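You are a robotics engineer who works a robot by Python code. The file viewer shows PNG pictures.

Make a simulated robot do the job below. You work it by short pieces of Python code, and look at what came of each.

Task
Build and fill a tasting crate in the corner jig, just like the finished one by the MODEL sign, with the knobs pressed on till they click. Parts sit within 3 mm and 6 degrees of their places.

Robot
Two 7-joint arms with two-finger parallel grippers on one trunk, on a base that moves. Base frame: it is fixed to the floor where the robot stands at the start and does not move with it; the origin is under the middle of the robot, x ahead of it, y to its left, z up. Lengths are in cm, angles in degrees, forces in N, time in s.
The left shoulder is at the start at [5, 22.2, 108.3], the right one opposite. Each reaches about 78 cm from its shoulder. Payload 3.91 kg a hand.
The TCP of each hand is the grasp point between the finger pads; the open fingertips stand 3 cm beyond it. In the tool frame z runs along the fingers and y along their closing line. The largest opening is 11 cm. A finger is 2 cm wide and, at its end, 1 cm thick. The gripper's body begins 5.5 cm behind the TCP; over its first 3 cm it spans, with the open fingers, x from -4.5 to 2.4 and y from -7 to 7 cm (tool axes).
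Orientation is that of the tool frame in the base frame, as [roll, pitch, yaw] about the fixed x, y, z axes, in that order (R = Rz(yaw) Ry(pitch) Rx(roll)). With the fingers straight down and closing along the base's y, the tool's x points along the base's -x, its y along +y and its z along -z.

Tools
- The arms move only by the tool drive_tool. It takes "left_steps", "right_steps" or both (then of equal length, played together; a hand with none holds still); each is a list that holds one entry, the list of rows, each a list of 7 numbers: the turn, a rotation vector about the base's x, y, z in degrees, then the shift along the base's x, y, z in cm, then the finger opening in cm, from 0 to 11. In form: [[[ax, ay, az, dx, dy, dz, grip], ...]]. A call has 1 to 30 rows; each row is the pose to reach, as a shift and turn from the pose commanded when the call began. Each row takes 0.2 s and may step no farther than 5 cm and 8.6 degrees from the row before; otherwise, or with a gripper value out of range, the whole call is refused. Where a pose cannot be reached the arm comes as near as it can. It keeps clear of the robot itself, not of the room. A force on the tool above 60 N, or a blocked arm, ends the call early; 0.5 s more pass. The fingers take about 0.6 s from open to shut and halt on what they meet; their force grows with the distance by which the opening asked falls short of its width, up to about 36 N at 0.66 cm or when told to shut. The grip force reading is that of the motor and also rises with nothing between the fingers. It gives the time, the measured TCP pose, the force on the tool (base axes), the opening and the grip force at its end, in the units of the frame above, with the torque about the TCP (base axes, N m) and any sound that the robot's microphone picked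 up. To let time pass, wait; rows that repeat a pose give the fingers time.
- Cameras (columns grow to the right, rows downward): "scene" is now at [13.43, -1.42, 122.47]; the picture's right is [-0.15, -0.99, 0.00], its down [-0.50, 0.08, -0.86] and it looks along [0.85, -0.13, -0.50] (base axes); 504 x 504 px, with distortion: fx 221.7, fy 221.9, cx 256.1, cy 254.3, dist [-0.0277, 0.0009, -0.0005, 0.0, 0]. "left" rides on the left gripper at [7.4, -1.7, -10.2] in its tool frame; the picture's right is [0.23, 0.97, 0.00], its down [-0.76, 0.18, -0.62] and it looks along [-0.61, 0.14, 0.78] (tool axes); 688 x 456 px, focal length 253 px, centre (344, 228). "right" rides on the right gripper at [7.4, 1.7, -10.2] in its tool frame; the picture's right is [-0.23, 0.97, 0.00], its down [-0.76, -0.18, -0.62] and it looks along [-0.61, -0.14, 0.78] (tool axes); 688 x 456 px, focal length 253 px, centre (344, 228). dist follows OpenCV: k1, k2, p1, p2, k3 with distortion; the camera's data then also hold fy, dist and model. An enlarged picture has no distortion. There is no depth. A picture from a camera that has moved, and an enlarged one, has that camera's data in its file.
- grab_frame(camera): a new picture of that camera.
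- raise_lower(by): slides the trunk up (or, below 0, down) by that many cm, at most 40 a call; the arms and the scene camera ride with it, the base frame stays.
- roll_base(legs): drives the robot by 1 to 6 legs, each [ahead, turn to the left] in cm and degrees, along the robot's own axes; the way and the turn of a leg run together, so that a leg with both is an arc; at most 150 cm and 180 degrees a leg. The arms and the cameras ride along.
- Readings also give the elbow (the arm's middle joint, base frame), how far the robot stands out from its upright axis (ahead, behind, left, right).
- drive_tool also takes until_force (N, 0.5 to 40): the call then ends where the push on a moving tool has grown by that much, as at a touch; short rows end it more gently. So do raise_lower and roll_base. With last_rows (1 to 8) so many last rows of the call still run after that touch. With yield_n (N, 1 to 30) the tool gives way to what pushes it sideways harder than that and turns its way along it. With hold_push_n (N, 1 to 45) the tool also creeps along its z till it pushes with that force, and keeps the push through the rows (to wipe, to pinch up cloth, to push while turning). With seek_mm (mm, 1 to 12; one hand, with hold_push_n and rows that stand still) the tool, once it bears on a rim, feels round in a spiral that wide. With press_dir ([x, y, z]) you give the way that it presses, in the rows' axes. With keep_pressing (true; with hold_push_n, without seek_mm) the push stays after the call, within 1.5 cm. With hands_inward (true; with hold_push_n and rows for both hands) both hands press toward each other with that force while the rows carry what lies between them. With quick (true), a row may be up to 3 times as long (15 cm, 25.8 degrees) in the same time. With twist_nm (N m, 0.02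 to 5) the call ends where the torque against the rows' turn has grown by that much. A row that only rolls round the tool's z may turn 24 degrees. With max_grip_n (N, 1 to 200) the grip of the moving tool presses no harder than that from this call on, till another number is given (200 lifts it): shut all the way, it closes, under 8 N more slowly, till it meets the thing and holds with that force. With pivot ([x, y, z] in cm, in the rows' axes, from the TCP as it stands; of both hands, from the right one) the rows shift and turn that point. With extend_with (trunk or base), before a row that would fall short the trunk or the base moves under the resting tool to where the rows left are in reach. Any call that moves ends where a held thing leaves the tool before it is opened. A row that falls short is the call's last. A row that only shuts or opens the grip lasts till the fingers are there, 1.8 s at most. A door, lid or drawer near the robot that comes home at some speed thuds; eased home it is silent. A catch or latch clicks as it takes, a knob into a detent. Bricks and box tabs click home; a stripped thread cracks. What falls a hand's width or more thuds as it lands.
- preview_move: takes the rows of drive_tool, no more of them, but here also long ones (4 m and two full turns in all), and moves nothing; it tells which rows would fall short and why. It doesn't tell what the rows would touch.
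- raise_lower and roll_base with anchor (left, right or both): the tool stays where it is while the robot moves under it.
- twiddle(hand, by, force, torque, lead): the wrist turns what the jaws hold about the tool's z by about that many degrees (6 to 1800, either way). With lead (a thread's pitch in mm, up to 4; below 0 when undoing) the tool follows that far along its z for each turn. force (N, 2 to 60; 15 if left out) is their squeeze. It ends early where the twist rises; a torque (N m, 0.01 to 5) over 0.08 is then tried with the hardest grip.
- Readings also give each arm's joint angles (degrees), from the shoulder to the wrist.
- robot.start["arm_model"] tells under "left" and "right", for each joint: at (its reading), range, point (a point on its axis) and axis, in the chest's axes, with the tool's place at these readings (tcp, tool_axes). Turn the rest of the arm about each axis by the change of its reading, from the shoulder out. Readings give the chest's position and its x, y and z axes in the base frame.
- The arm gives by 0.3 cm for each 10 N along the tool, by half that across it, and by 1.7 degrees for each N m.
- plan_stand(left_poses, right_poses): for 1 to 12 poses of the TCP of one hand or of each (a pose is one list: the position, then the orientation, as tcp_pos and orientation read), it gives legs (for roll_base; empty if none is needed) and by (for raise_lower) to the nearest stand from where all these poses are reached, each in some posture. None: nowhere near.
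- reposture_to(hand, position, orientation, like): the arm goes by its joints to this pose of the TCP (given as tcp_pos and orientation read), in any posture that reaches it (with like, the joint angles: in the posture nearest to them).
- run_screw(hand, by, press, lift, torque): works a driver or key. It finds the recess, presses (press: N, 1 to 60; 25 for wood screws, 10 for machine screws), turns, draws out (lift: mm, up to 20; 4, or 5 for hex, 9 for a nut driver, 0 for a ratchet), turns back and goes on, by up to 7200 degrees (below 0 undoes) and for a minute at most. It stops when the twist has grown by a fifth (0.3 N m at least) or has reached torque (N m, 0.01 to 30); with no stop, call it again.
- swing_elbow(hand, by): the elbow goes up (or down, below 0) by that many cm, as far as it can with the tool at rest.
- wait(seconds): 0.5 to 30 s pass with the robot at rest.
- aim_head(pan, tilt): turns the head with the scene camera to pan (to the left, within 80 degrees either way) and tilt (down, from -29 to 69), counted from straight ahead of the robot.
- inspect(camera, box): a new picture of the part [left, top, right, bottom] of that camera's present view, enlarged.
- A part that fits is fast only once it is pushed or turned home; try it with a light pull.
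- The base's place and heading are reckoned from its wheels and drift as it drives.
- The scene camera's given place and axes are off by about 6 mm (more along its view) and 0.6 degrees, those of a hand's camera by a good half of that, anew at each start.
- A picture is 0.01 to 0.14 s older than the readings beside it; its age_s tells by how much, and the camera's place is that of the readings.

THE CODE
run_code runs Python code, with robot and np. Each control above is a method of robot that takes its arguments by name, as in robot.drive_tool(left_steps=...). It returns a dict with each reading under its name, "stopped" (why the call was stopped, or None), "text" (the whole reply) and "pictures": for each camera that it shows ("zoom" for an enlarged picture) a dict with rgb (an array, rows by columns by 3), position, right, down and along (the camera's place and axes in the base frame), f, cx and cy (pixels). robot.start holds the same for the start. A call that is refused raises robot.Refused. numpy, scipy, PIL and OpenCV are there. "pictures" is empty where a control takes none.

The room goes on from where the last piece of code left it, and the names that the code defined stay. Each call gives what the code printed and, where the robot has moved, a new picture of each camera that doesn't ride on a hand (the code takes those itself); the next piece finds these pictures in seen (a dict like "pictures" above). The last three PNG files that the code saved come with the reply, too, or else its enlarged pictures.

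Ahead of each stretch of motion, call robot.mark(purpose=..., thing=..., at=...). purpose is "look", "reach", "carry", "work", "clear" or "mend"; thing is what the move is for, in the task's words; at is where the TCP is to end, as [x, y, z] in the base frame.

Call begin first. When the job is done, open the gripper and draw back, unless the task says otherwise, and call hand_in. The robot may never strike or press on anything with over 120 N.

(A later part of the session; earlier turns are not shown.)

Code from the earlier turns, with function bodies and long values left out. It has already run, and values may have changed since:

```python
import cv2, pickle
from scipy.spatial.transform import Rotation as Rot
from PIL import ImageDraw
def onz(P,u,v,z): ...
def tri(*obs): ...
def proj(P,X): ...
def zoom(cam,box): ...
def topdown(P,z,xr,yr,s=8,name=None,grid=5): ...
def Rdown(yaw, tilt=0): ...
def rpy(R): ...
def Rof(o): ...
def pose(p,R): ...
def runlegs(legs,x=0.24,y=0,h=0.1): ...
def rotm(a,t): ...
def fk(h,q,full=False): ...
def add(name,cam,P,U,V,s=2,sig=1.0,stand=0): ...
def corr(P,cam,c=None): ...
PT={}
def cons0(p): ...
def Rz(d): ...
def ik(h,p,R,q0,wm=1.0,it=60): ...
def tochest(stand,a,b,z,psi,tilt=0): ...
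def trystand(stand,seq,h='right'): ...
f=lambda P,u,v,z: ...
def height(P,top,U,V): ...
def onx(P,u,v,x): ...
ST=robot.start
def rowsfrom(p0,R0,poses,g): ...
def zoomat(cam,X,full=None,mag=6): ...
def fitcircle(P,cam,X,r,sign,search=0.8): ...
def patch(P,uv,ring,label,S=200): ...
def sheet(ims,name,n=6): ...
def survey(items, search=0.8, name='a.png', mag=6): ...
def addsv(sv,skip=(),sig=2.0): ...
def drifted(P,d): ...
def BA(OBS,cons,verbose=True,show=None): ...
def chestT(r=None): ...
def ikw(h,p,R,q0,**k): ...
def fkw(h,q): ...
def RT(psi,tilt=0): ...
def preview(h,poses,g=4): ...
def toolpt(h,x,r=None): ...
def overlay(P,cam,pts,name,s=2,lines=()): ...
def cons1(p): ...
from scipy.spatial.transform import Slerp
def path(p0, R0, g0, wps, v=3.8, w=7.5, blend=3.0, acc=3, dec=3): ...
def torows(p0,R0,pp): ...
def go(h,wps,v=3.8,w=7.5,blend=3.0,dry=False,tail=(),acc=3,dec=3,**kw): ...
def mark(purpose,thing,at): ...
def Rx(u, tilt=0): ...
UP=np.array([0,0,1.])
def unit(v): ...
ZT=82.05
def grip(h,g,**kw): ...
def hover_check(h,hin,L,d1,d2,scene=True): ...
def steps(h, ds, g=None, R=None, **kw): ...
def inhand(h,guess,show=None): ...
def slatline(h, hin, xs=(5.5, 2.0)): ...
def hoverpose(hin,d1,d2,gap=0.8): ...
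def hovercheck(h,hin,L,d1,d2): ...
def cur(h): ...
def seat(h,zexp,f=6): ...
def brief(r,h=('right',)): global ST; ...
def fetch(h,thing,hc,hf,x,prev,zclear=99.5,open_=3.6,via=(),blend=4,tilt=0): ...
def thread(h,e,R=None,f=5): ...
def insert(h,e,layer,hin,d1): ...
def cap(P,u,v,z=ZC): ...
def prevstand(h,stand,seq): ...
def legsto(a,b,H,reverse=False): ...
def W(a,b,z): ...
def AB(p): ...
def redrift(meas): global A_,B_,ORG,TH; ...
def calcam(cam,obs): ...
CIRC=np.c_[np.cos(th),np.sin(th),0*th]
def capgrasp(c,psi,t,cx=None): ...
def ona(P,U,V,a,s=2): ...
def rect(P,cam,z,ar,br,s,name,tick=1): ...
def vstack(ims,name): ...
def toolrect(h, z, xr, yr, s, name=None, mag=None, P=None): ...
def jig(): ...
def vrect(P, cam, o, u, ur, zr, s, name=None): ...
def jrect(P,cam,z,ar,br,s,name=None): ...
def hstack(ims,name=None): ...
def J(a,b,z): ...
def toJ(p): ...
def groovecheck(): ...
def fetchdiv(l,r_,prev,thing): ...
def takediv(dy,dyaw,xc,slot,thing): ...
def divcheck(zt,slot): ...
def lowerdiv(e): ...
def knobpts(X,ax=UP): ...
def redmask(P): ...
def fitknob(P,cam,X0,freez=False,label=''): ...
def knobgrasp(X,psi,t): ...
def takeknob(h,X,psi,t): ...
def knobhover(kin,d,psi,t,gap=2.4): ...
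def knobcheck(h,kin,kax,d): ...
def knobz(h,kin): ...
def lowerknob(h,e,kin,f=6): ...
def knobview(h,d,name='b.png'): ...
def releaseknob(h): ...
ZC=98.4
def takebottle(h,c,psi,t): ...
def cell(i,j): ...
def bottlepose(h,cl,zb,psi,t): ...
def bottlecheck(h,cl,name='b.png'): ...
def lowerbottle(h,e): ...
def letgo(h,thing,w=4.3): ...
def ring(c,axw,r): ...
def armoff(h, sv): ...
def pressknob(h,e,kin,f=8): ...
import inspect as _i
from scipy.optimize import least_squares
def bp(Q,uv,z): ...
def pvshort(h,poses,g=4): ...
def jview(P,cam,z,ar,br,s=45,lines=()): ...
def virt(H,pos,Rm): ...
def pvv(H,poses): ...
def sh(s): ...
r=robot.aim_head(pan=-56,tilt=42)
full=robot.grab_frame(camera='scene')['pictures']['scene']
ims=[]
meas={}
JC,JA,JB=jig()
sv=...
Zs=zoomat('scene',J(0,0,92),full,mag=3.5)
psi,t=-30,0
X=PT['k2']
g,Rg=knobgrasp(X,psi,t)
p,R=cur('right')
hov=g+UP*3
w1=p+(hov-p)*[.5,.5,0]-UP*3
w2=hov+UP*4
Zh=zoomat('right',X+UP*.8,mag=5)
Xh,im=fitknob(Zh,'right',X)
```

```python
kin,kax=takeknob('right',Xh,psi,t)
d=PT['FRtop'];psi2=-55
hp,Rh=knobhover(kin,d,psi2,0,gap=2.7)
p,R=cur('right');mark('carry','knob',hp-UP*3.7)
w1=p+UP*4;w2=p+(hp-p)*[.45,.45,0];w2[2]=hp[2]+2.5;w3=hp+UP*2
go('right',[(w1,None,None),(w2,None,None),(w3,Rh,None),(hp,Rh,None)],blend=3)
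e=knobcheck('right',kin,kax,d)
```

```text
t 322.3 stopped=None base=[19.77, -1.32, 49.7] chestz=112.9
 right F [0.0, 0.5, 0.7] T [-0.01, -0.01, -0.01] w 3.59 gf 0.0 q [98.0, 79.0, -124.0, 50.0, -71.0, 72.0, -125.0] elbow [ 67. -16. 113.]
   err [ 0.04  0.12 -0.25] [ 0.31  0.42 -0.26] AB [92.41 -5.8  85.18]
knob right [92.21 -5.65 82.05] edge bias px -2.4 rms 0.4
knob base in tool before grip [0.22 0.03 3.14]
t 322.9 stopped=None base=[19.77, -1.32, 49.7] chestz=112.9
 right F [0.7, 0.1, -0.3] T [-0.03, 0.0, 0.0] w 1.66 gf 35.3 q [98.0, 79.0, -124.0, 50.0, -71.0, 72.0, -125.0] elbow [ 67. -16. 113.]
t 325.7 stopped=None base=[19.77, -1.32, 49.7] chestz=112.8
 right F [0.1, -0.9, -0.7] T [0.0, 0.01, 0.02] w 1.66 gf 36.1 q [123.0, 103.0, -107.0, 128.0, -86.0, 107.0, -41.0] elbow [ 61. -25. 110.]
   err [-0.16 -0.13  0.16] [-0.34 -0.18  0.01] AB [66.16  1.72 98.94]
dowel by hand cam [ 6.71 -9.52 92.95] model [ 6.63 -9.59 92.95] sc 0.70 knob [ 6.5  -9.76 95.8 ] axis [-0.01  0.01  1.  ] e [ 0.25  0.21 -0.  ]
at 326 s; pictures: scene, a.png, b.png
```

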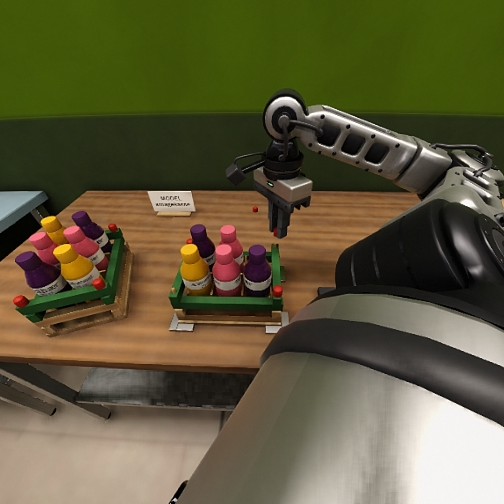

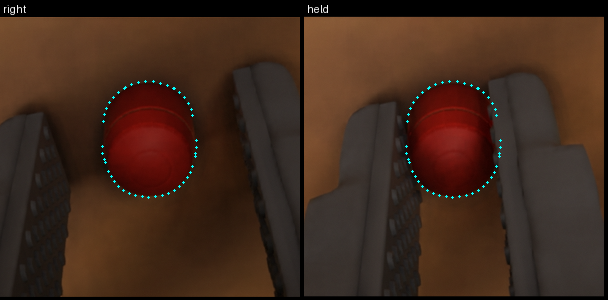

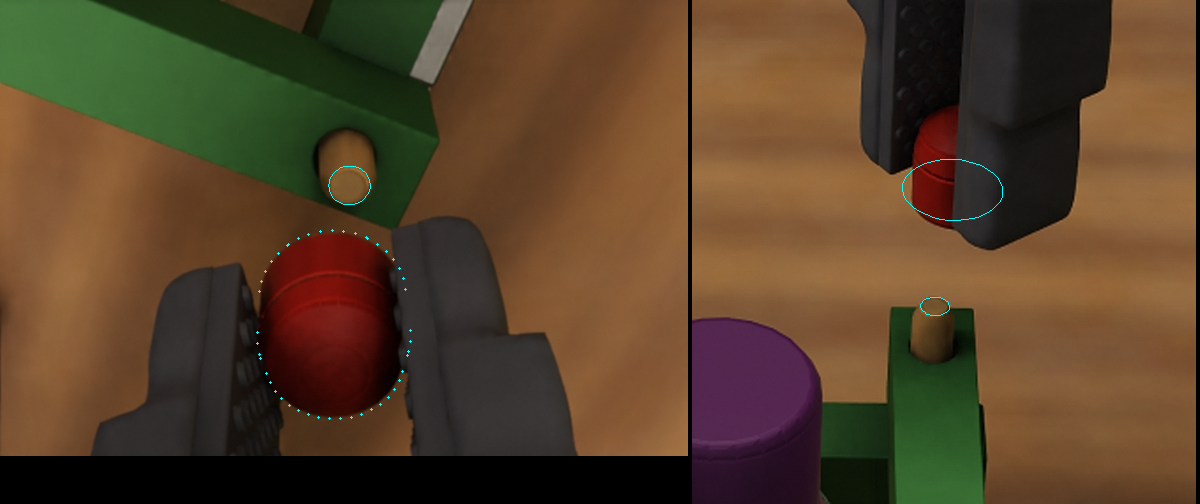

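```python
def knobsolve(h,kin,kax,d,duv,C=None):
    # duv: shift (px, in the mag-12 scene zoom) of the real knob against the modelled one
    p,R=cur(h);K=p+R@kin;P=zoomat(h,d+UP*1.2,mag=5);o=np.array(corr(P,h)['position'])
    if C is None: C=fitcircle(P,h,d,0.27,1,0.45)[0]
    Z=corr(zoomat('scene',d+UP*1.2,mag=12),'scene');tg=proj(Z,K)+duv;ppc=np.linalg.norm(proj(Z,K+np.array(Z['right']))-proj(Z,K))
    rd,rk=unit(C-o),unit(K-o)
    def model(x): return d-(C+x[0]*rd)+(K+x[1]*rk)
    s=least_squares(lambda x:np.r_[(proj(Z,model(x))-tg)/ppc/.04,x[0]/.2,x[1]/.3],[0,0]);Kt=model(s.x)
    print('depth corr',s.x,'res',s.fun,'knob true',toJ(Kt),'dowel',toJ(d));return (d-Kt)*[1,1,0],Kt,s.x,R.T@rk
p,R=cur('right');K=p+R@kin
Z=zoomat('scene',d+UP*1.2,mag=12);uv=proj(corr(Z,'scene'),knobpts(K,R@kax));m=cv2.morphologyEx(redmask(Z).astype(np.uint8),cv2.MORPH_OPEN,np.ones((3,3),np.uint8));yy,xx=np.nonzero(m)
a=np.radians(np.arange(90,251,10));D=np.c_[np.cos(a),np.sin(a)]
dif=(np.c_[xx+.5,yy+.5]@D.T).max(0)+0.9-(uv@D.T).max(0);duv=np.linalg.lstsq(D,dif,rcond=None)[0];print(dif.round(1),duv)
e2,Kt,sx,rk=knobsolve('right',kin,kax,d,duv);print(e2,e)
```

```text
[  8.4   8.3   6.6   4.4   1.9  -0.4  -2.5  -4.8  -7.3  -9.1  -9.2 -11.1 -12.6 -13.2 -13.4 -13.3 -13.1] [8.71 9.9 ]
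depth corr [-0.06  0.14] res [-0.06 -0.07 -0.31  0.48] knob true [ 6.45 -9.92 95.62] dowel [ 6.63 -9.59 92.95]
[ 0.22  0.3  -0.  ] [ 0.25  0.21 -0.  ]
at 326 s; pictures: 1433_zoom.png, 1436_zoom.png, 1438_zoom.png
```

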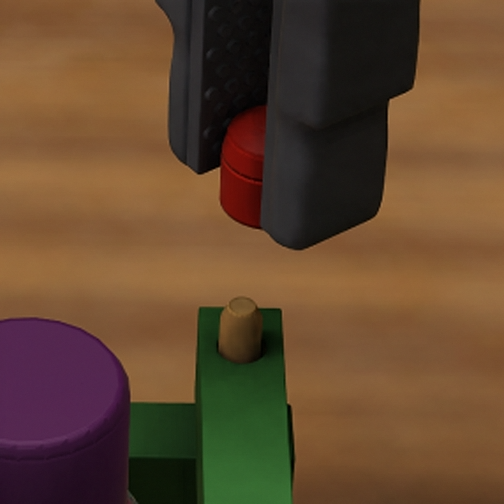

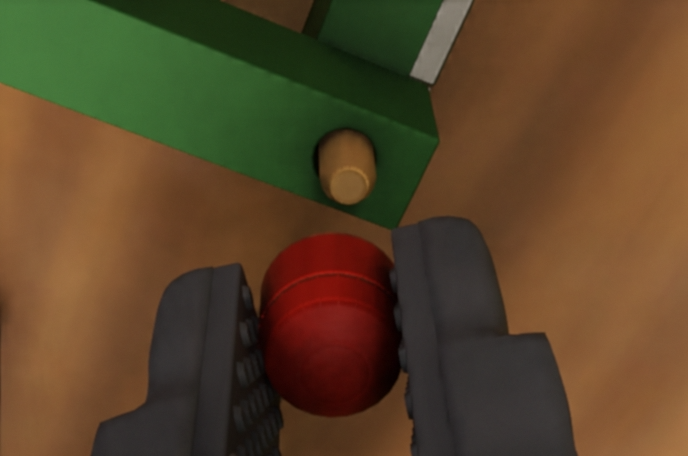

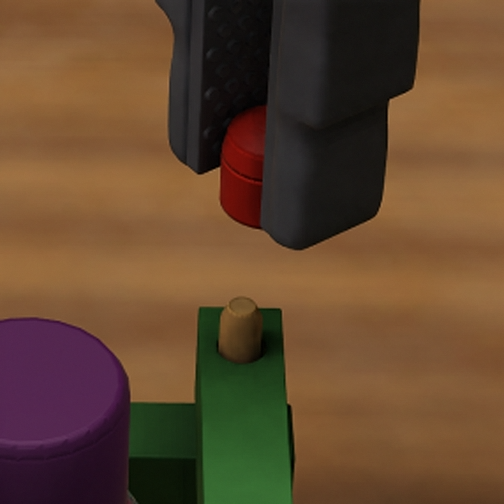

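```python
kin=kin+sx[1]*rk;e=e2+np.array([.02,.02,0]);dz=Kt[2]-92.95-0.45
r=steps('right',[e*.7-UP*dz*.25,e-UP*dz*.65,e-UP*dz*.92,e-UP*dz])
def nearcheck(h,kin,kax,d):
    p,R=cur(h);K=p+R@kin;print('knob read',toJ(K),'dowel',toJ(d))
    P=zoomat(h,K+UP*.3,mag=6);uvk=proj(corr(P,h),knobpts(K,R@kax));hull=cv2.convexHull(uvk.astype(np.float32))[:,0]
    I=overlay(P,h,[],None,1,[K*[1,1,0]+UP*91.9+.45*CIRC]);dd=ImageDraw.Draw(I)
    for q in hull: dd.ellipse([q[0]-1,q[1]-1,q[0]+1,q[1]+1],fill='cyan')
    Z=zoomat('scene',d+UP*.3,mag=20);Kc=d*[1,1,0]+UP*K[2]
    I2=overlay(Z,'scene',[],None,1,[d+.27*CIRC,Kc+.9*CIRC]);hstack([I,I2],'b.png')
    print('px/cm hand',np.linalg.norm(proj(corr(P,h),d-UP+R[:,1])-proj(corr(P,h),d-UP)),'scene',np.linalg.norm(proj(corr(Z,'scene'),d+JB)-proj(corr(Z,'scene'),d)))
    return K,P,Z
K,P,Z=nearcheck('right',kin,kax,d)
```

```text
t 326.8 stopped=None base=[19.77, -1.32, 49.7] chestz=112.8
 right F [-0.1, 0.2, 0.9] T [0.04, 0.01, -0.01] w 1.66 gf 36.3 q [120.0, 103.0, -110.0, 128.0, -90.0, 102.0, -42.0] elbow [ 61. -26. 110.]
   err [ 0.19 -0.07 -0.07] AB [66.55  2.03 96.65]
knob read [ 6.91 -9.5  93.39] dowel [ 6.63 -9.59 92.95]
px/cm hand 90.20567467820054 scene 64.51900043439365
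at 327 s; pictures: scene, b.png
```

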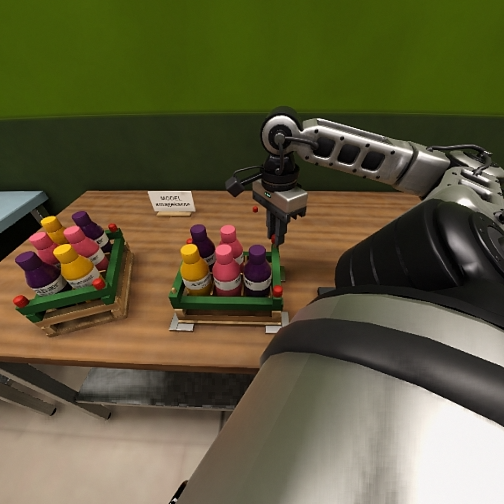

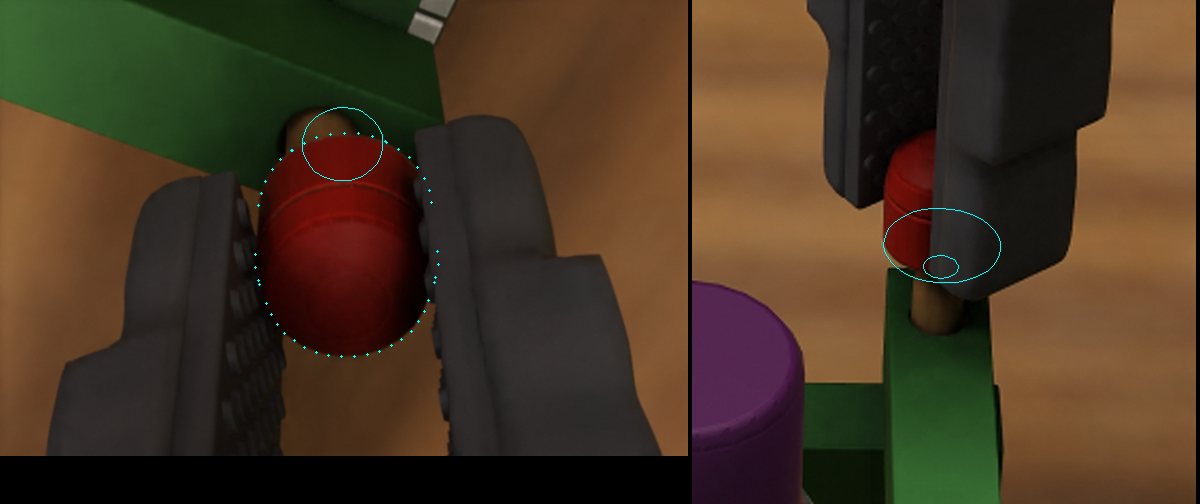

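```python
e=-0.19*JA-0.04*JB;D=knobz('right',kin)-91.9+0.3
mark('work','knob',cur('right')[0]+e-UP*(D-.3))
r=steps('right',[e*.8-UP*.03,e-UP*.15]+[e-UP*(.15+(D-.15)*i/6) for i in range(1,7)],until_force=8)
print('knob base above slat %.2f'%(knobz('right',kin)-91.9))
knobview('right',d)
```

```text
t 329.1 stopped=stopped in row 8 (right hand): the force on the tool changed by as much as was asked; the commanded pose now lies on the row's line, as far along as the tool got base=[19.77, -1.32, 49.7] chestz=112.8
 right F [-0.3, -0.2, 1.3] T [0.02, -0.01, 0.02] w 1.66 gf 36.0 q [118.0, 104.0, -111.0, 128.0, -91.0, 100.0, -42.0] elbow [ 61. -26. 110.]
 heard: snap
   err [ 0.01 -0.06  0.42] AB [66.37  1.94 95.28]
knob base above slat 0.12
at 329 s; pictures: scene, b.png
```

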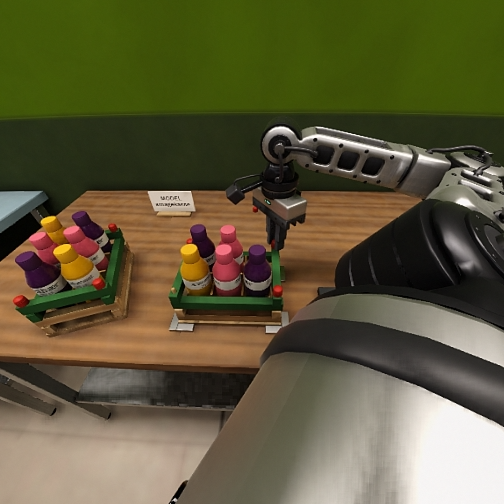

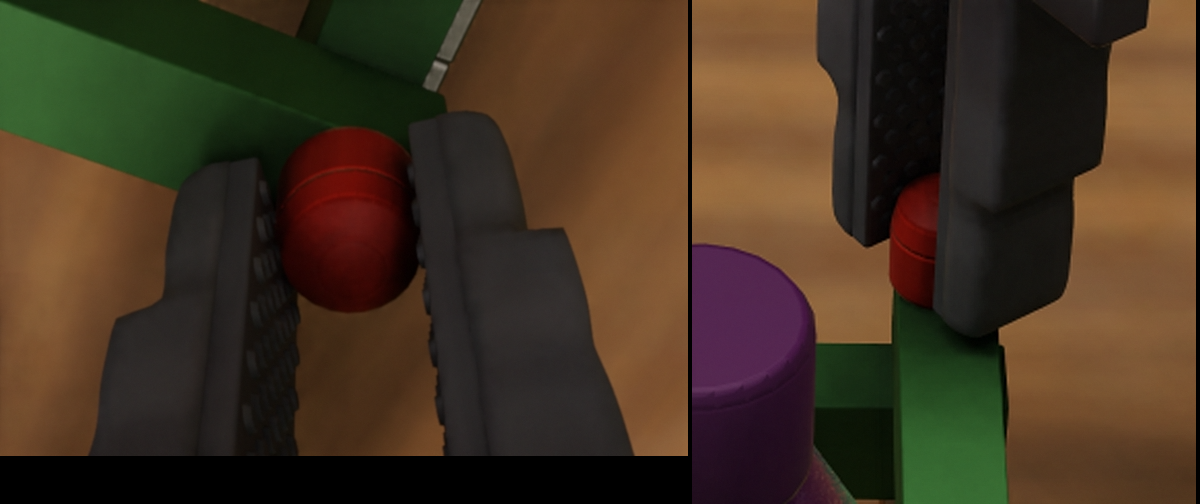

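```python
mark('work','knob',cur('right')[0]+UP*.2)
r=steps('right',[UP*.1,UP*.2,UP*.3],until_force=3.5)
print('knob base above slat %.2f'%(knobz('right',kin)-91.9));knobview('right',d)
p,R=cur('right')
for psi,t in [(0,8),(0,10),(0,13),(-15,10),(-15,13),(-15,16),(5,13)]:
    g,Rg=knobgrasp(PT['k1'],psi,t);g2,R2=knobgrasp(PT['NLtop'],-45,t);g2=g2+UP*(91.9-ZT)
    m=J(8,6,106)
    print(psi,t,sh(pvshort('right',[(p+UP*5,R),(g+UP*6,Rg),(g-UP*.2,Rg),(g+UP*6,Rg),(m,R2),(g2+UP*10,R2),(g2,R2)])))
```

```text
t 330.0 stopped=stopped in row 2 (right hand): the force on the tool changed by as much as was asked; the commanded pose now lies on the row's line, as far along as the tool got base=[19.77, -1.32, 49.7] chestz=112.8
 right F [0.4, 0.3, -0.2] T [0.07, 0.0, -0.01] w 1.66 gf 36.1 q [118.0, 104.0, -111.0, 128.0, -91.0, 100.0, -42.0] elbow [ 61. -26. 110.]
   err [-0.   0.  -0.3] AB [66.37  1.94 95.28]
knob base above slat 0.12
0 8 OK
0 10 OK
0 13 OK
-15 10 OK
-15 13 OK
-15 16 OK
5 13 OK
at 330 s; pictures: scene, b.png
```

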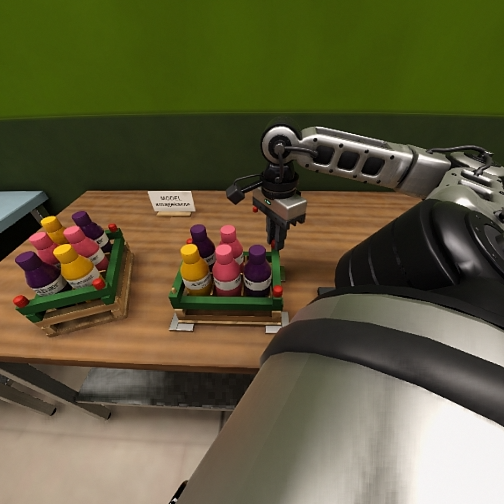

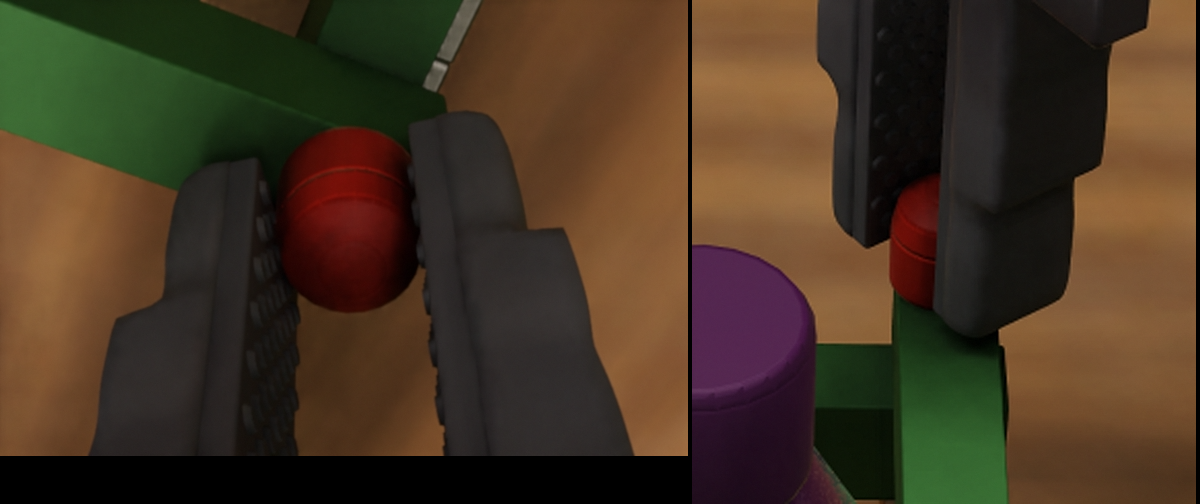

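```python
releaseknob('right')
psi,t=-15,10;X=PT['k1']+0.15*JA
g,Rg=knobgrasp(X,psi,t);mark('reach','knob',g)
p,R=cur('right');hov=g+UP*2.6-Rg[:,2]*.5
w1=p+UP*4.2;w2=p+(hov-p)*[.45,.45,0]+UP*3.5;w3=hov+UP*3-Rg[:,2]*1.5
go('right',[(w1,R,3.2),(w2,None,3.6),(w3,Rg,3.6),(hov,Rg,3.6)],blend=2.5) if False else go('right',[(w1,R,3.2),(w2,Slerp([0,1],Rot.from_matrix([R,Rg]))(.5).as_matrix(),3.6),(w3,Rg,3.6),(hov,Rg,3.6)],blend=3)
Zh=zoomat('right',X+UP*.8,mag=5);Xh,im=fitknob(Zh,'right',X);print(Xh-X);im.save('a.png')
```

```text
t 330.6 stopped=None base=[19.77, -1.32, 49.7] chestz=112.8
 right F [0.1, 0.6, 0.1] T [0.03, 0.0, -0.01] w 3.16 gf 0.0 q [118.0, 104.0, -111.0, 128.0, -91.0, 100.0, -42.0] elbow [ 61. -26. 110.]
t 333.7 stopped=None base=[19.77, -1.32, 49.7] chestz=113.0
 right F [0.1, 0.2, -1.6] T [0.02, -0.01, 0.0] w 3.57 gf 0.1 q [90.0, 56.0, -110.0, 30.0, -80.0, 72.0, -133.0] elbow [ 68.  -4. 112.]
   err [0.   0.05 0.12] [ 0.12 -0.11 -0.44] AB [97.03  7.72 88.77]
knob right [97.36  7.69 82.05] edge bias px -2.0 rms 0.3
[-0.03  0.12  0.  ]
at 334 s; pictures: scene, a.png
```

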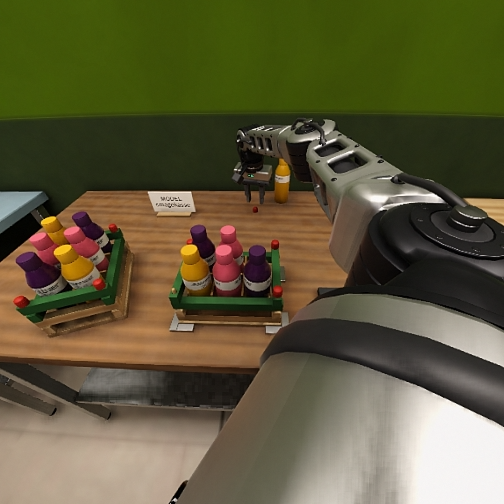

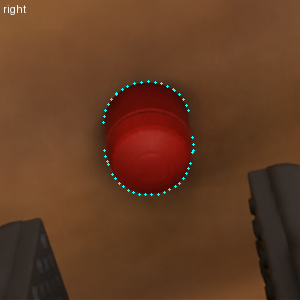

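```python
kin,kax=takeknob('right',Xh,psi,t)
d=PT['NLtop'];psi2=-45
hp,Rh=knobhover(kin,d,psi2,t,gap=2.7)
p,R=cur('right');mark('carry','knob',hp-UP*3.7)
Rm=Slerp([0,1],Rot.from_matrix([R,Rh]))(.55).as_matrix()
w1=p+UP*5-JA*.5;w2=W(75,16,106.3);w3=hp-JA*.6+JB*.8;w3[2]=106.3
go('right',[(w1,None,None),(w2,Rm,None),(w3,Rh,None),(hp,Rh,None)],blend=3,dec=4)
e=knobcheck('right',kin,kax,d)
```

```text
t 334.7 stopped=None base=[19.77, -1.32, 49.7] chestz=113.0
 right F [-0.1, -0.3, 0.7] T [-0.04, 0.02, -0.01] w 3.57 gf 0.0 q [84.0, 54.0, -109.0, 25.0, -77.0, 69.0, -136.0] elbow [ 68.  -2. 110.]
   err [ 0.17 -0.08  0.1 ] [ 0.16 -0.1   0.03] AB [97.26  7.71 85.66]
knob right [97.51  7.68 82.05] edge bias px -2.2 rms 0.6
knob base in tool before grip [0.37 0.02 3.6 ]
t 335.3 stopped=None base=[19.77, -1.32, 49.7] chestz=113.0
 right F [-0.2, 0.2, 0.0] T [-0.01, -0.02, 0.01] w 1.7 gf 36.3 q [84.0, 54.0, -109.0, 25.0, -77.0, 69.0, -136.0] elbow [ 68.  -2. 110.]
t 339.6 stopped=None base=[19.77, -1.32, 49.7] chestz=112.9
 right F [0.6, -0.6, 0.1] T [0.02, 0.01, 0.02] w 1.7 gf 36.3 q [115.0, 46.0, -109.0, 120.0, -76.0, 91.0, -8.0] elbow [ 66.   0. 122.]
   err [-0.2   0.07  0.06] [0.08 0.2  0.23] AB [52.64 21.53 99.31]
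dowel by hand cam [-6.76  9.58 92.94] model [-6.62  9.6  92.94] sc 0.70 knob [-6.84  9.64 95.7 ] axis [0.01 0.   1.  ] e [ 0.07 -0.07 -0.  ]
at 340 s; pictures: scene, a.png, b.png
```

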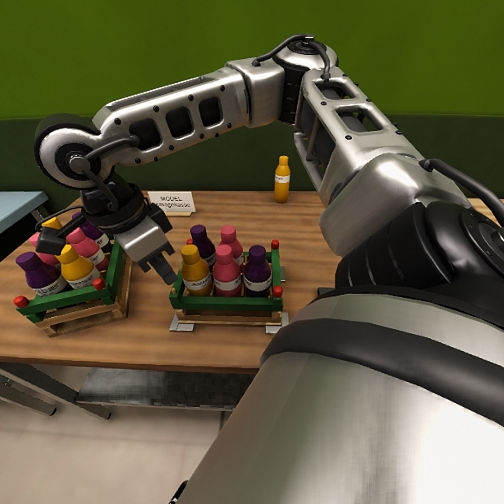

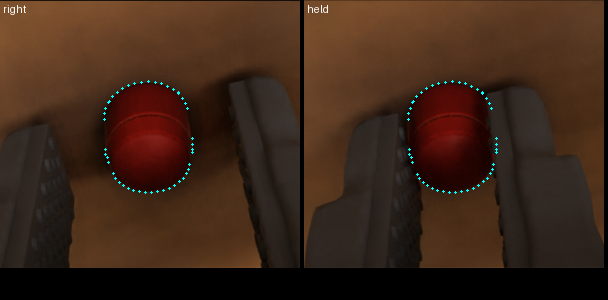

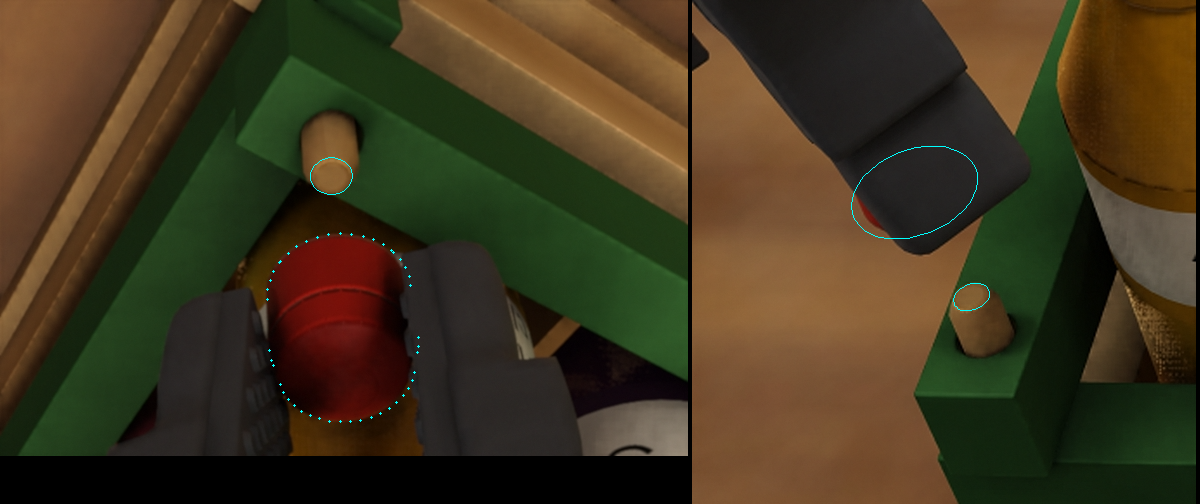

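```python
dz=knobz('right',kin)-92.95-0.5
r=steps('right',[e*.7-UP*dz*.25,e-UP*dz*.65,e-UP*dz*.92,e-UP*dz])
K,P,Z=nearcheck('right',kin,kax,d)
```

```text
t 340.7 stopped=None base=[19.77, -1.32, 49.7] chestz=112.9
 right F [-0.6, -0.2, -0.4] T [0.01, 0.0, 0.01] w 1.7 gf 35.6 q [112.0, 46.0, -110.0, 120.0, -80.0, 89.0, -7.0] elbow [ 67.   0. 121.]
   err [ 0.13 -0.06 -0.09] AB [52.86 21.44 96.96]
knob read [-6.62  9.55 93.36] dowel [-6.62  9.6  92.94]
px/cm hand 90.85118592954747 scene 77.80311567990977
at 341 s; pictures: scene, b.png
```

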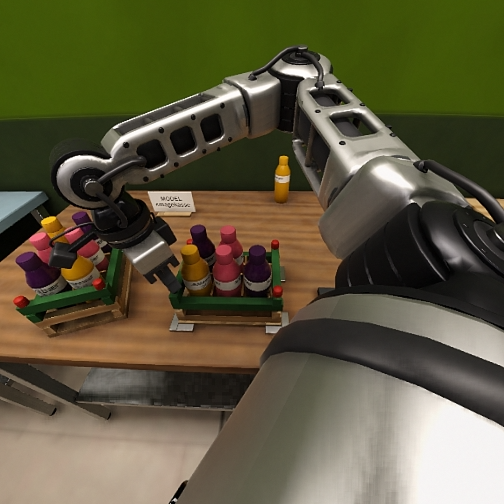

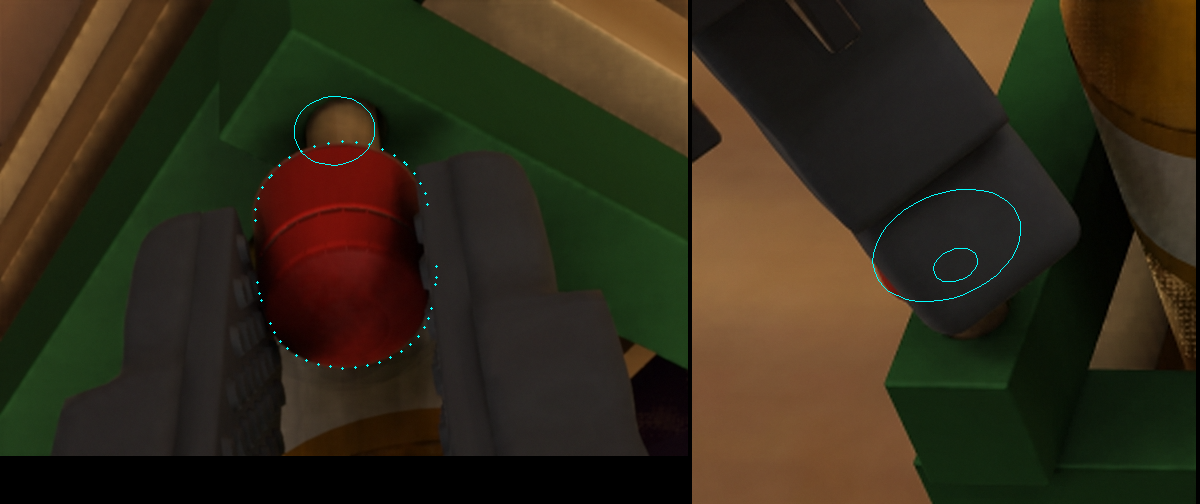

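```python
e=0.07*JA+0.06*JB;D=knobz('right',kin)-91.9+0.4
mark('work','knob',cur('right')[0]+e-UP*(D-.4))
r=steps('right',[e*.8-UP*.05,e-UP*.2]+[e-UP*(.2+(D-.2)*i/6) for i in range(1,7)],until_force=8)
print('knob base above slat %.2f'%(knobz('right',kin)-91.9))
knobview('right',d)
```

```text
t 342.9 stopped=stopped in row 8 (right hand): the force on the tool changed by as much as was asked; the commanded pose now lies on the row's line, as far along as the tool got base=[19.77, -1.32, 49.7] chestz=113.0
 right F [-1.7, -0.2, -1.0] T [0.05, 0.01, 0.01] w 1.7 gf 36.2 q [112.0, 46.0, -112.0, 120.0, -81.0, 87.0, -7.0] elbow [ 66.   1. 120.]
 heard: snap
   err [0.04 0.06 0.67] AB [52.96 21.56 95.78]
knob base above slat 0.27
at 343 s; pictures: scene, b.png
```

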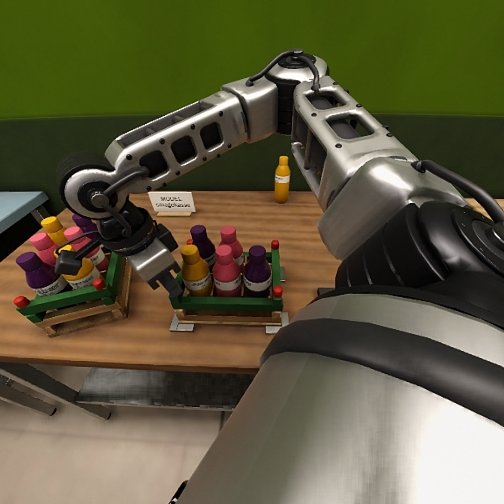

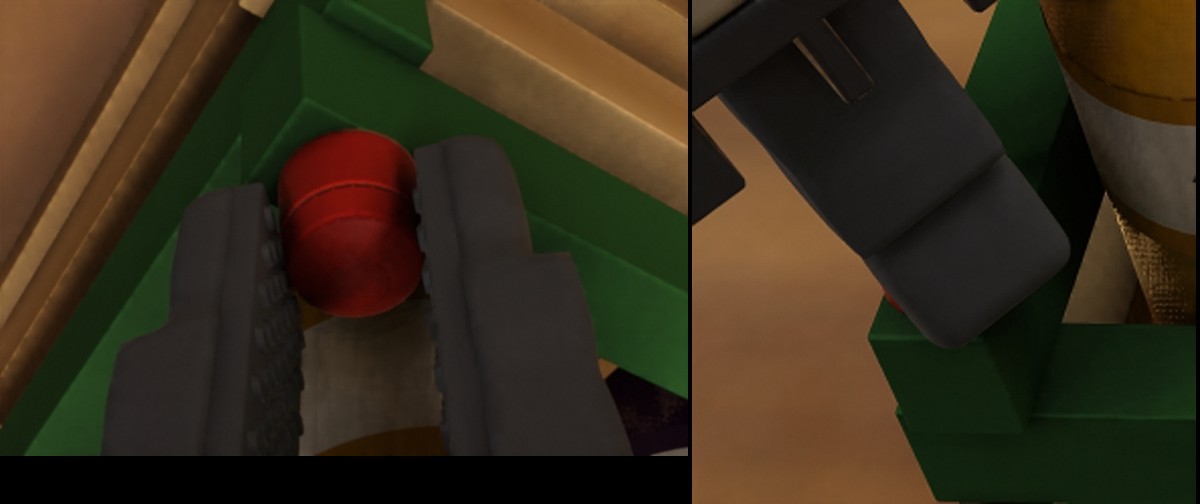

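```python
mark('work','knob',cur('right')[0]+UP*.2)
r=steps('right',[UP*.1,UP*.2,UP*.3],until_force=3.5)
print('knob base above slat %.2f'%(knobz('right',kin)-91.9));knobview('right',d)
p,R=cur('right');cY2=PT['cY2']
Zs=zoomat('scene',cY2-UP*8,mag=7);overlay(Zs,'scene',[],'a.png',1,[cY2+1.5*CIRC,cY2-UP*16.1+2.6*CIRC]);
for psi,t in [(0,25),(0,28),(0,31),(-10,28),(-10,31),(-10,34),(5,28)]:
    g,Rg=capgrasp(cY2,psi,t);g2,R2=capgrasp(cell(1,-1)+UP*99.45,-45,t)
    print(psi,t,sh(pvshort('right',[(p+UP*11,R),(g+UP*5-Rg[:,2]*2,Rg),(g+JA*.5,Rg),(g+UP*4,Rg),(g+UP*12-JA*10,Rg),(g2+UP*12.5+JA*6,R2),(g2+UP*12,R2),(g2,R2)])))
```

```text
t 344.0 stopped=stopped in row 3 (right hand): the force on the tool changed by as much as was asked; the commanded pose now lies on the row's line, as far along as the tool got base=[19.77, -1.32, 49.7] chestz=113.0
 right F [-0.4, -0.3, -0.9] T [0.01, -0.02, 0.04] w 1.7 gf 36.2 q [111.0, 46.0, -112.0, 120.0, -81.0, 87.0, -7.0] elbow [ 66.   1. 120.]
   err [ 0.   0.  -0.3] AB [52.96 21.56 95.78]
knob base above slat 0.27
0 25 joint 1, 3, 6 at its end (1 is at the shoulder); short by 8.0 cm and 1
0 28 joint 1, 3, 6 at its end (1 is at the shoulder); short by 9.1 cm and 1
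0 31 joint 1, 3, 6 at its end (1 is at the shoulder); short by 10.2 cm and 
-10 28 joint 1, 3, 6 at its end (1 is at the shoulder); short by 9.1 cm and 1
-10 31 joint 3, 6 at its end (1 is at the shoulder); short by 10.3 cm and 13.
-10 34 joint 3, 6 at its end (1 is at the shoulder); short by 11.3 cm and 15.
5 28 joint 1, 3, 6 at its end (1 is at the shoulder); short by 9.1 cm and 1
at 344 s; pictures: scene, b.png, a.png
```

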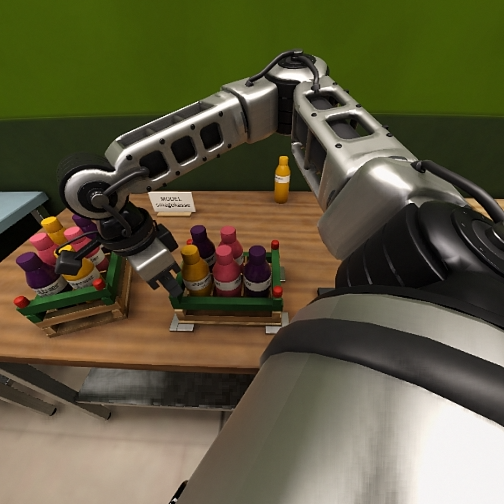

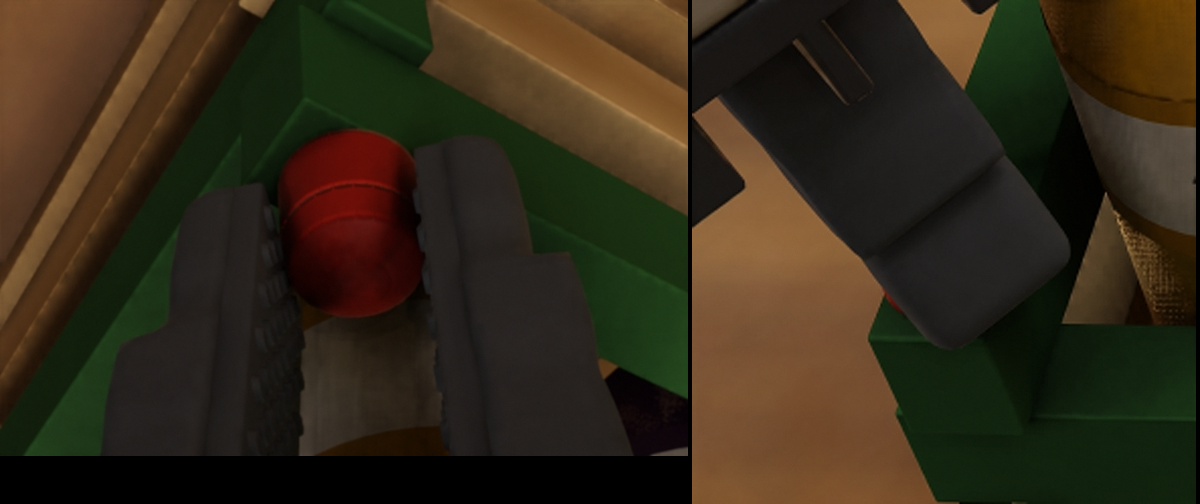

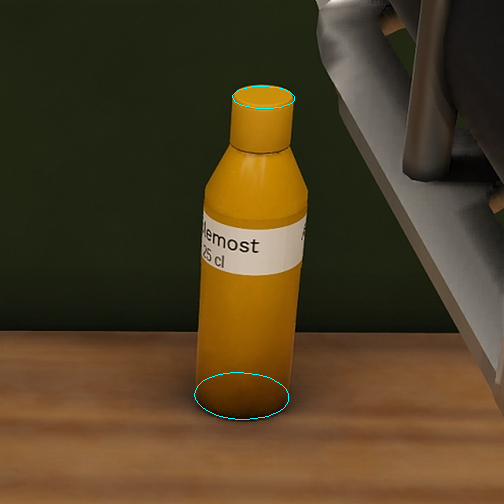

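```python
psi,t=0,28
g,Rg=capgrasp(cY2,psi,t)
for ps2 in (-45,-30,-20,-60,-75):
    g2,R2=capgrasp(cell(1,-1)+UP*99.45,ps2,t)
    print(ps2,pvshort('right',[(p+UP*11,R),(g+UP*5-Rg[:,2]*2,Rg),(g+JA*.5,Rg),(g+UP*4,Rg),(g+UP*12-JA*10,Rg),(g2+UP*12.5+JA*6,R2),(g2+UP*12,R2),(g2,R2)]))
print(robot.start['arm_model']['right'])
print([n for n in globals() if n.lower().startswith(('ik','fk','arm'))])
```

```text
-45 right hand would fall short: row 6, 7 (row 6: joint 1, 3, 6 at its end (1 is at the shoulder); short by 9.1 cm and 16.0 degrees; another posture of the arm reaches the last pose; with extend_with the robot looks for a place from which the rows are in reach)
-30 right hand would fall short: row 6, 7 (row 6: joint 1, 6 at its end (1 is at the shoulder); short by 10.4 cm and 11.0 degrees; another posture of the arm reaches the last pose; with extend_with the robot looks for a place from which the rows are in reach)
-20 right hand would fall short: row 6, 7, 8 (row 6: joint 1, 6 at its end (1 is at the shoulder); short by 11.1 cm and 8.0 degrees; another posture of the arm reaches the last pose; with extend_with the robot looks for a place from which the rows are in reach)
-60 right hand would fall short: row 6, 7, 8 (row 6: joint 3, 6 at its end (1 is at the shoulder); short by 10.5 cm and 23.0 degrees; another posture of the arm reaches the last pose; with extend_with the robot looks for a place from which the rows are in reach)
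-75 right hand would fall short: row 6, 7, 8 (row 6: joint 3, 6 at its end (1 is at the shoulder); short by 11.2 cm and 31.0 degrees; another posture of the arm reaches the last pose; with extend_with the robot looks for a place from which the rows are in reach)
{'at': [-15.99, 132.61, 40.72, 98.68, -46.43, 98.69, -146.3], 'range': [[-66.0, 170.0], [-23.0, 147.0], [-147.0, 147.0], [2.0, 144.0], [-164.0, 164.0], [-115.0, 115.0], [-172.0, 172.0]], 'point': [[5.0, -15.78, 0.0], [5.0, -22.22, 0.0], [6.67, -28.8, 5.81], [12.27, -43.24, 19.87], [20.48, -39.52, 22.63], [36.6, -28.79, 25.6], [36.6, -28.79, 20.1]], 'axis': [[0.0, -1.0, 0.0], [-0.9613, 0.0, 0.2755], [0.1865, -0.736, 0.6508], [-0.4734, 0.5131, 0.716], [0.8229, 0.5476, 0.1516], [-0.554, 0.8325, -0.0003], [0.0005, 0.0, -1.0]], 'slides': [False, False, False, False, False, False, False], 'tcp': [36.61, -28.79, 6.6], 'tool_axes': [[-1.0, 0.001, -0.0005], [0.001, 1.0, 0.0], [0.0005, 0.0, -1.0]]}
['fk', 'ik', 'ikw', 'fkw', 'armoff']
at 344 s; pictures: scene
```

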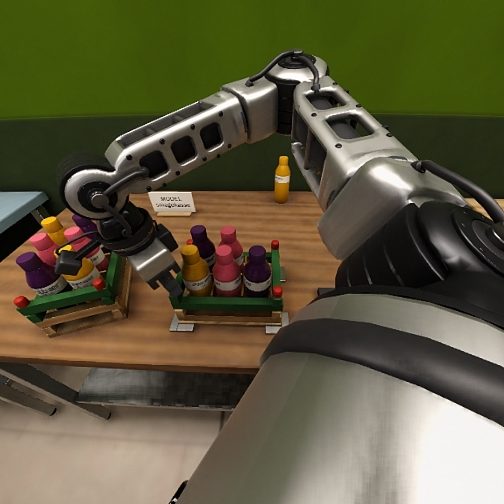

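```python
for dzt in (6,10.5):
  for t in (25,28):
    g,Rg=capgrasp(cY2,0,t)
    for ps2 in (-20,-45,-60):
        g2,R2=capgrasp(cell(1,-1)+UP*99.45,ps2,t);D=UP*dzt
        print(dzt,t,ps2,pvshort('right',[(p+UP*11,R),(g+UP*5-Rg[:,2]*2,Rg),(g+JA*.5,Rg),(g+UP*13.4-D-JA*10,Rg),(g2+UP*12.4+JA*6-D,R2),(g2+UP*12.2-D,R2),(g2-D,R2)])[:150])
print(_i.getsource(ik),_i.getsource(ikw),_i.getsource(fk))
```

```text
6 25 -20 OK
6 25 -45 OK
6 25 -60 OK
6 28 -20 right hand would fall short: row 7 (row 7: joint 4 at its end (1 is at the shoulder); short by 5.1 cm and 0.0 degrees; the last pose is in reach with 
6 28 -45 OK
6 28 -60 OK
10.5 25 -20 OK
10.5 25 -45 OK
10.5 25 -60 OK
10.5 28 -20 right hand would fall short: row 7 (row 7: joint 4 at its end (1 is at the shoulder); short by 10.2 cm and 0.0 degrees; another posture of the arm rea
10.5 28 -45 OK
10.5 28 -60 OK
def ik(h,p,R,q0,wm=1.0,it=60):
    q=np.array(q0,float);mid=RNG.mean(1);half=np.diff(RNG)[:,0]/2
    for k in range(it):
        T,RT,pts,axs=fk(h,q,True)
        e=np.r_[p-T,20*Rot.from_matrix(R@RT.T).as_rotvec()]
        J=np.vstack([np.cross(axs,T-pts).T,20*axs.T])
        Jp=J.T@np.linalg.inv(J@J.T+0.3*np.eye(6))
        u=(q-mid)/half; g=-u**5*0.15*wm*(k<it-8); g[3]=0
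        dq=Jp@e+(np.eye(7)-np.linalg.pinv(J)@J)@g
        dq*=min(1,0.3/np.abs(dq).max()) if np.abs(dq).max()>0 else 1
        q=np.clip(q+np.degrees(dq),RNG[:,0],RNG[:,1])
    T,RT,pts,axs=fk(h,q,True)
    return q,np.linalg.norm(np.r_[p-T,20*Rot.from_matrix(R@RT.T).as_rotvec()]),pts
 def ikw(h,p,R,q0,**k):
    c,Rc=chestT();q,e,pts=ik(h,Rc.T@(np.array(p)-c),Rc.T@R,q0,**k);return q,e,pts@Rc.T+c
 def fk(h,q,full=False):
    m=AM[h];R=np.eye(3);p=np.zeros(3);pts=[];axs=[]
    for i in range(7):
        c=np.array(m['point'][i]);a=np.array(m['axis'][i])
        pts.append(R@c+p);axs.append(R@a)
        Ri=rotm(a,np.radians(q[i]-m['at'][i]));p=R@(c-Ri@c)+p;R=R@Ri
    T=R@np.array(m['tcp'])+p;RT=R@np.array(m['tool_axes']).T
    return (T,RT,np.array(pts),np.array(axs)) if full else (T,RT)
at 344 s; pictures: scene
```

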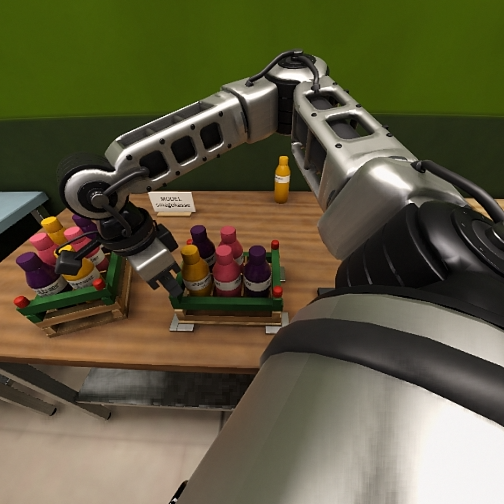

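```python
releaseknob('right')
psi,t=0,26
g,Rg=capgrasp(cY2+0.15*JA+0.1*JB,psi,t);mark('reach','yellow bottle',g)
p,R=cur('right');hov=g+UP*3.4-Rg[:,2]*1.3
S_=Slerp([0,1],Rot.from_matrix([R,Rg]))
w1=p+UP*3.5;w2=p+UP*11.3-JA*.5+JB*.5;w3=W(80,10,107)
go('right',[(w1,R,3.2),(w2,R,3.6),(w3,S_(.6).as_matrix(),4.8),(hov,Rg,5.5)],blend=3.5,dec=4)
Ph=zoomat('right',cY2,mag=3);Zs=zoomat('scene',cY2,mag=12)
C,uv,sc,rr,ring_=fitcircle(Ph,'right',cY2,1.42,1,1.2);print(AB(C),sc,rr)
hstack([overlay(Ph,'right',[],None,1,[C+rr*CIRC]),overlay(Zs,'scene',[],None,1,[C+1.5*CIRC])],'a.png')
```

```text
t 344.7 stopped=None base=[19.77, -1.32, 49.7] chestz=113.0
 right F [-0.3, -0.7, 0.2] T [0.01, 0.01, -0.01] w 3.14 gf 0.0 q [111.0, 46.0, -112.0, 120.0, -81.0, 87.0, -7.0] elbow [ 66.   1. 120.]
t 349.4 stopped=None base=[19.77, -1.32, 49.7] chestz=113.0
 right F [0.2, 1.5, 0.2] T [0.02, 0.03, -0.01] w 5.47 gf 0.1 q [111.0, 66.0, -108.0, 30.0, -96.0, 73.0, -160.0] elbow [ 68.  -9. 117.]
   err [-0.1   0.12 -0.02] [-0.06 -0.22  0.2 ] AB [103.72  -1.8  103.99]
[105.29  -1.84  98.4 ] 0.38643639307680705 1.4415954129518385
at 349 s; pictures: scene, a.png
```

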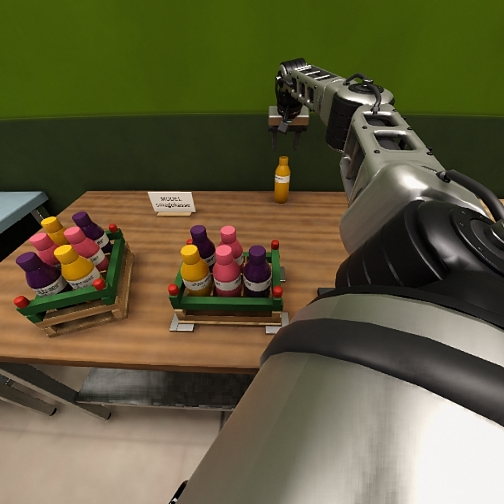

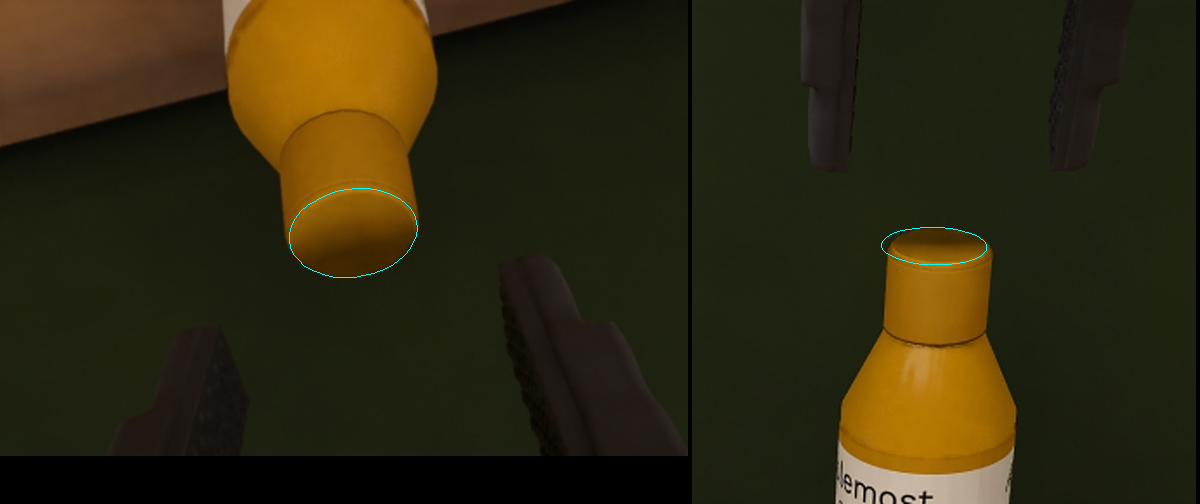

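```python
c=C.copy();cl=cell(1,-1)
p=takebottle('right',c,psi,t)
hp,Rh=bottlepose('right',cl,92.8,-50,t)
mark('carry','yellow bottle',hp-UP*9.7)
r=robot.raise_lower(by=8.5);brief(r,('right',))
p1,R=cur('right');top=p[2]+13.5
S_=Slerp([0,1],Rot.from_matrix([R,Rh]))
w2=p1+(hp-p1)*[.5,.5,0];w2[2]=top;w3=hp+JA*0.4;w3[2]=top
wps=[(w2,S_(.5).as_matrix(),None),(w3,Rh,None),(hp,Rh,None)]
go('right',wps,v=3.3,blend=2.2,dec=5,dry=True)
print(pvshort('right',[(w2,S_(.5).as_matrix()),(w3,Rh),(hp,Rh),(hp-UP*10,Rh)]))
q=np.array(ST['right_joint angles'])
for X,Rr in [(w2,S_(.5).as_matrix()),(w3,Rh),(hp,Rh),(hp-UP*10,Rh)]:
    q,e_,pts=ikw('right',X,Rr,q);print(q.round(),round(e_,2),AB(pts[3]).round(),AB(pts[5]).round())
```

```text
t 351.0 stopped=None base=[19.77, -1.32, 49.7] chestz=113.0
 right F [-0.2, 0.6, -0.4] T [0.01, 0.01, -0.01] w 5.47 gf 0.1 q [101.0, 64.0, -107.0, 24.0, -90.0, 67.0, -162.0] elbow [ 68.  -8. 115.]
   err [ 0.06 -0.01 -0.06] [-0.06  0.21 -0.3 ] AB [104.6   -1.83  99.37]
t 351.8 stopped=None base=[19.77, -1.32, 49.7] chestz=113.0
 right F [-0.2, -0.6, 1.2] T [0.04, 0.02, -0.03] w 2.88 gf 35.5 q [101.0, 64.0, -107.0, 24.0, -90.0, 67.0, -162.0] elbow [ 68.  -8. 115.]
(array([-0.19,  0.  ,  1.18]), array([-0.44, -0.  , -0.9 ]))
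t 353.4 stopped=None base=[19.77, -1.32, 49.7] chestz=121.7
 right F [-0.2, 0.1, -2.4] T [0.01, 0.03, -0.02] w 2.88 gf 35.7 q [102.0, 64.0, -109.0, 24.0, -89.0, 67.0, -162.0] elbow [ 68.  -8. 124.]
17 rows: every row is in reach
OK
[ 100.   88.  -84.  101. -113.  106.  -91.] 0.0 [ 65. -20. 122.] [ 76.   6. 130.]
[ 133.   74. -118.  131.  -81.  115.  -20.] 1.27 [ 66. -15. 128.] [ 57.  13. 130.]
[ 122.   75. -112.  133.  -86.  115.  -18.] 0.55 [ 67. -14. 126.] [ 57.  13. 127.]
[  93.   76. -104.  134. -104.  107.  -15.] 0.0 [ 67. -14. 122.] [ 57.  13. 117.]
at 353 s; pictures: scene
```

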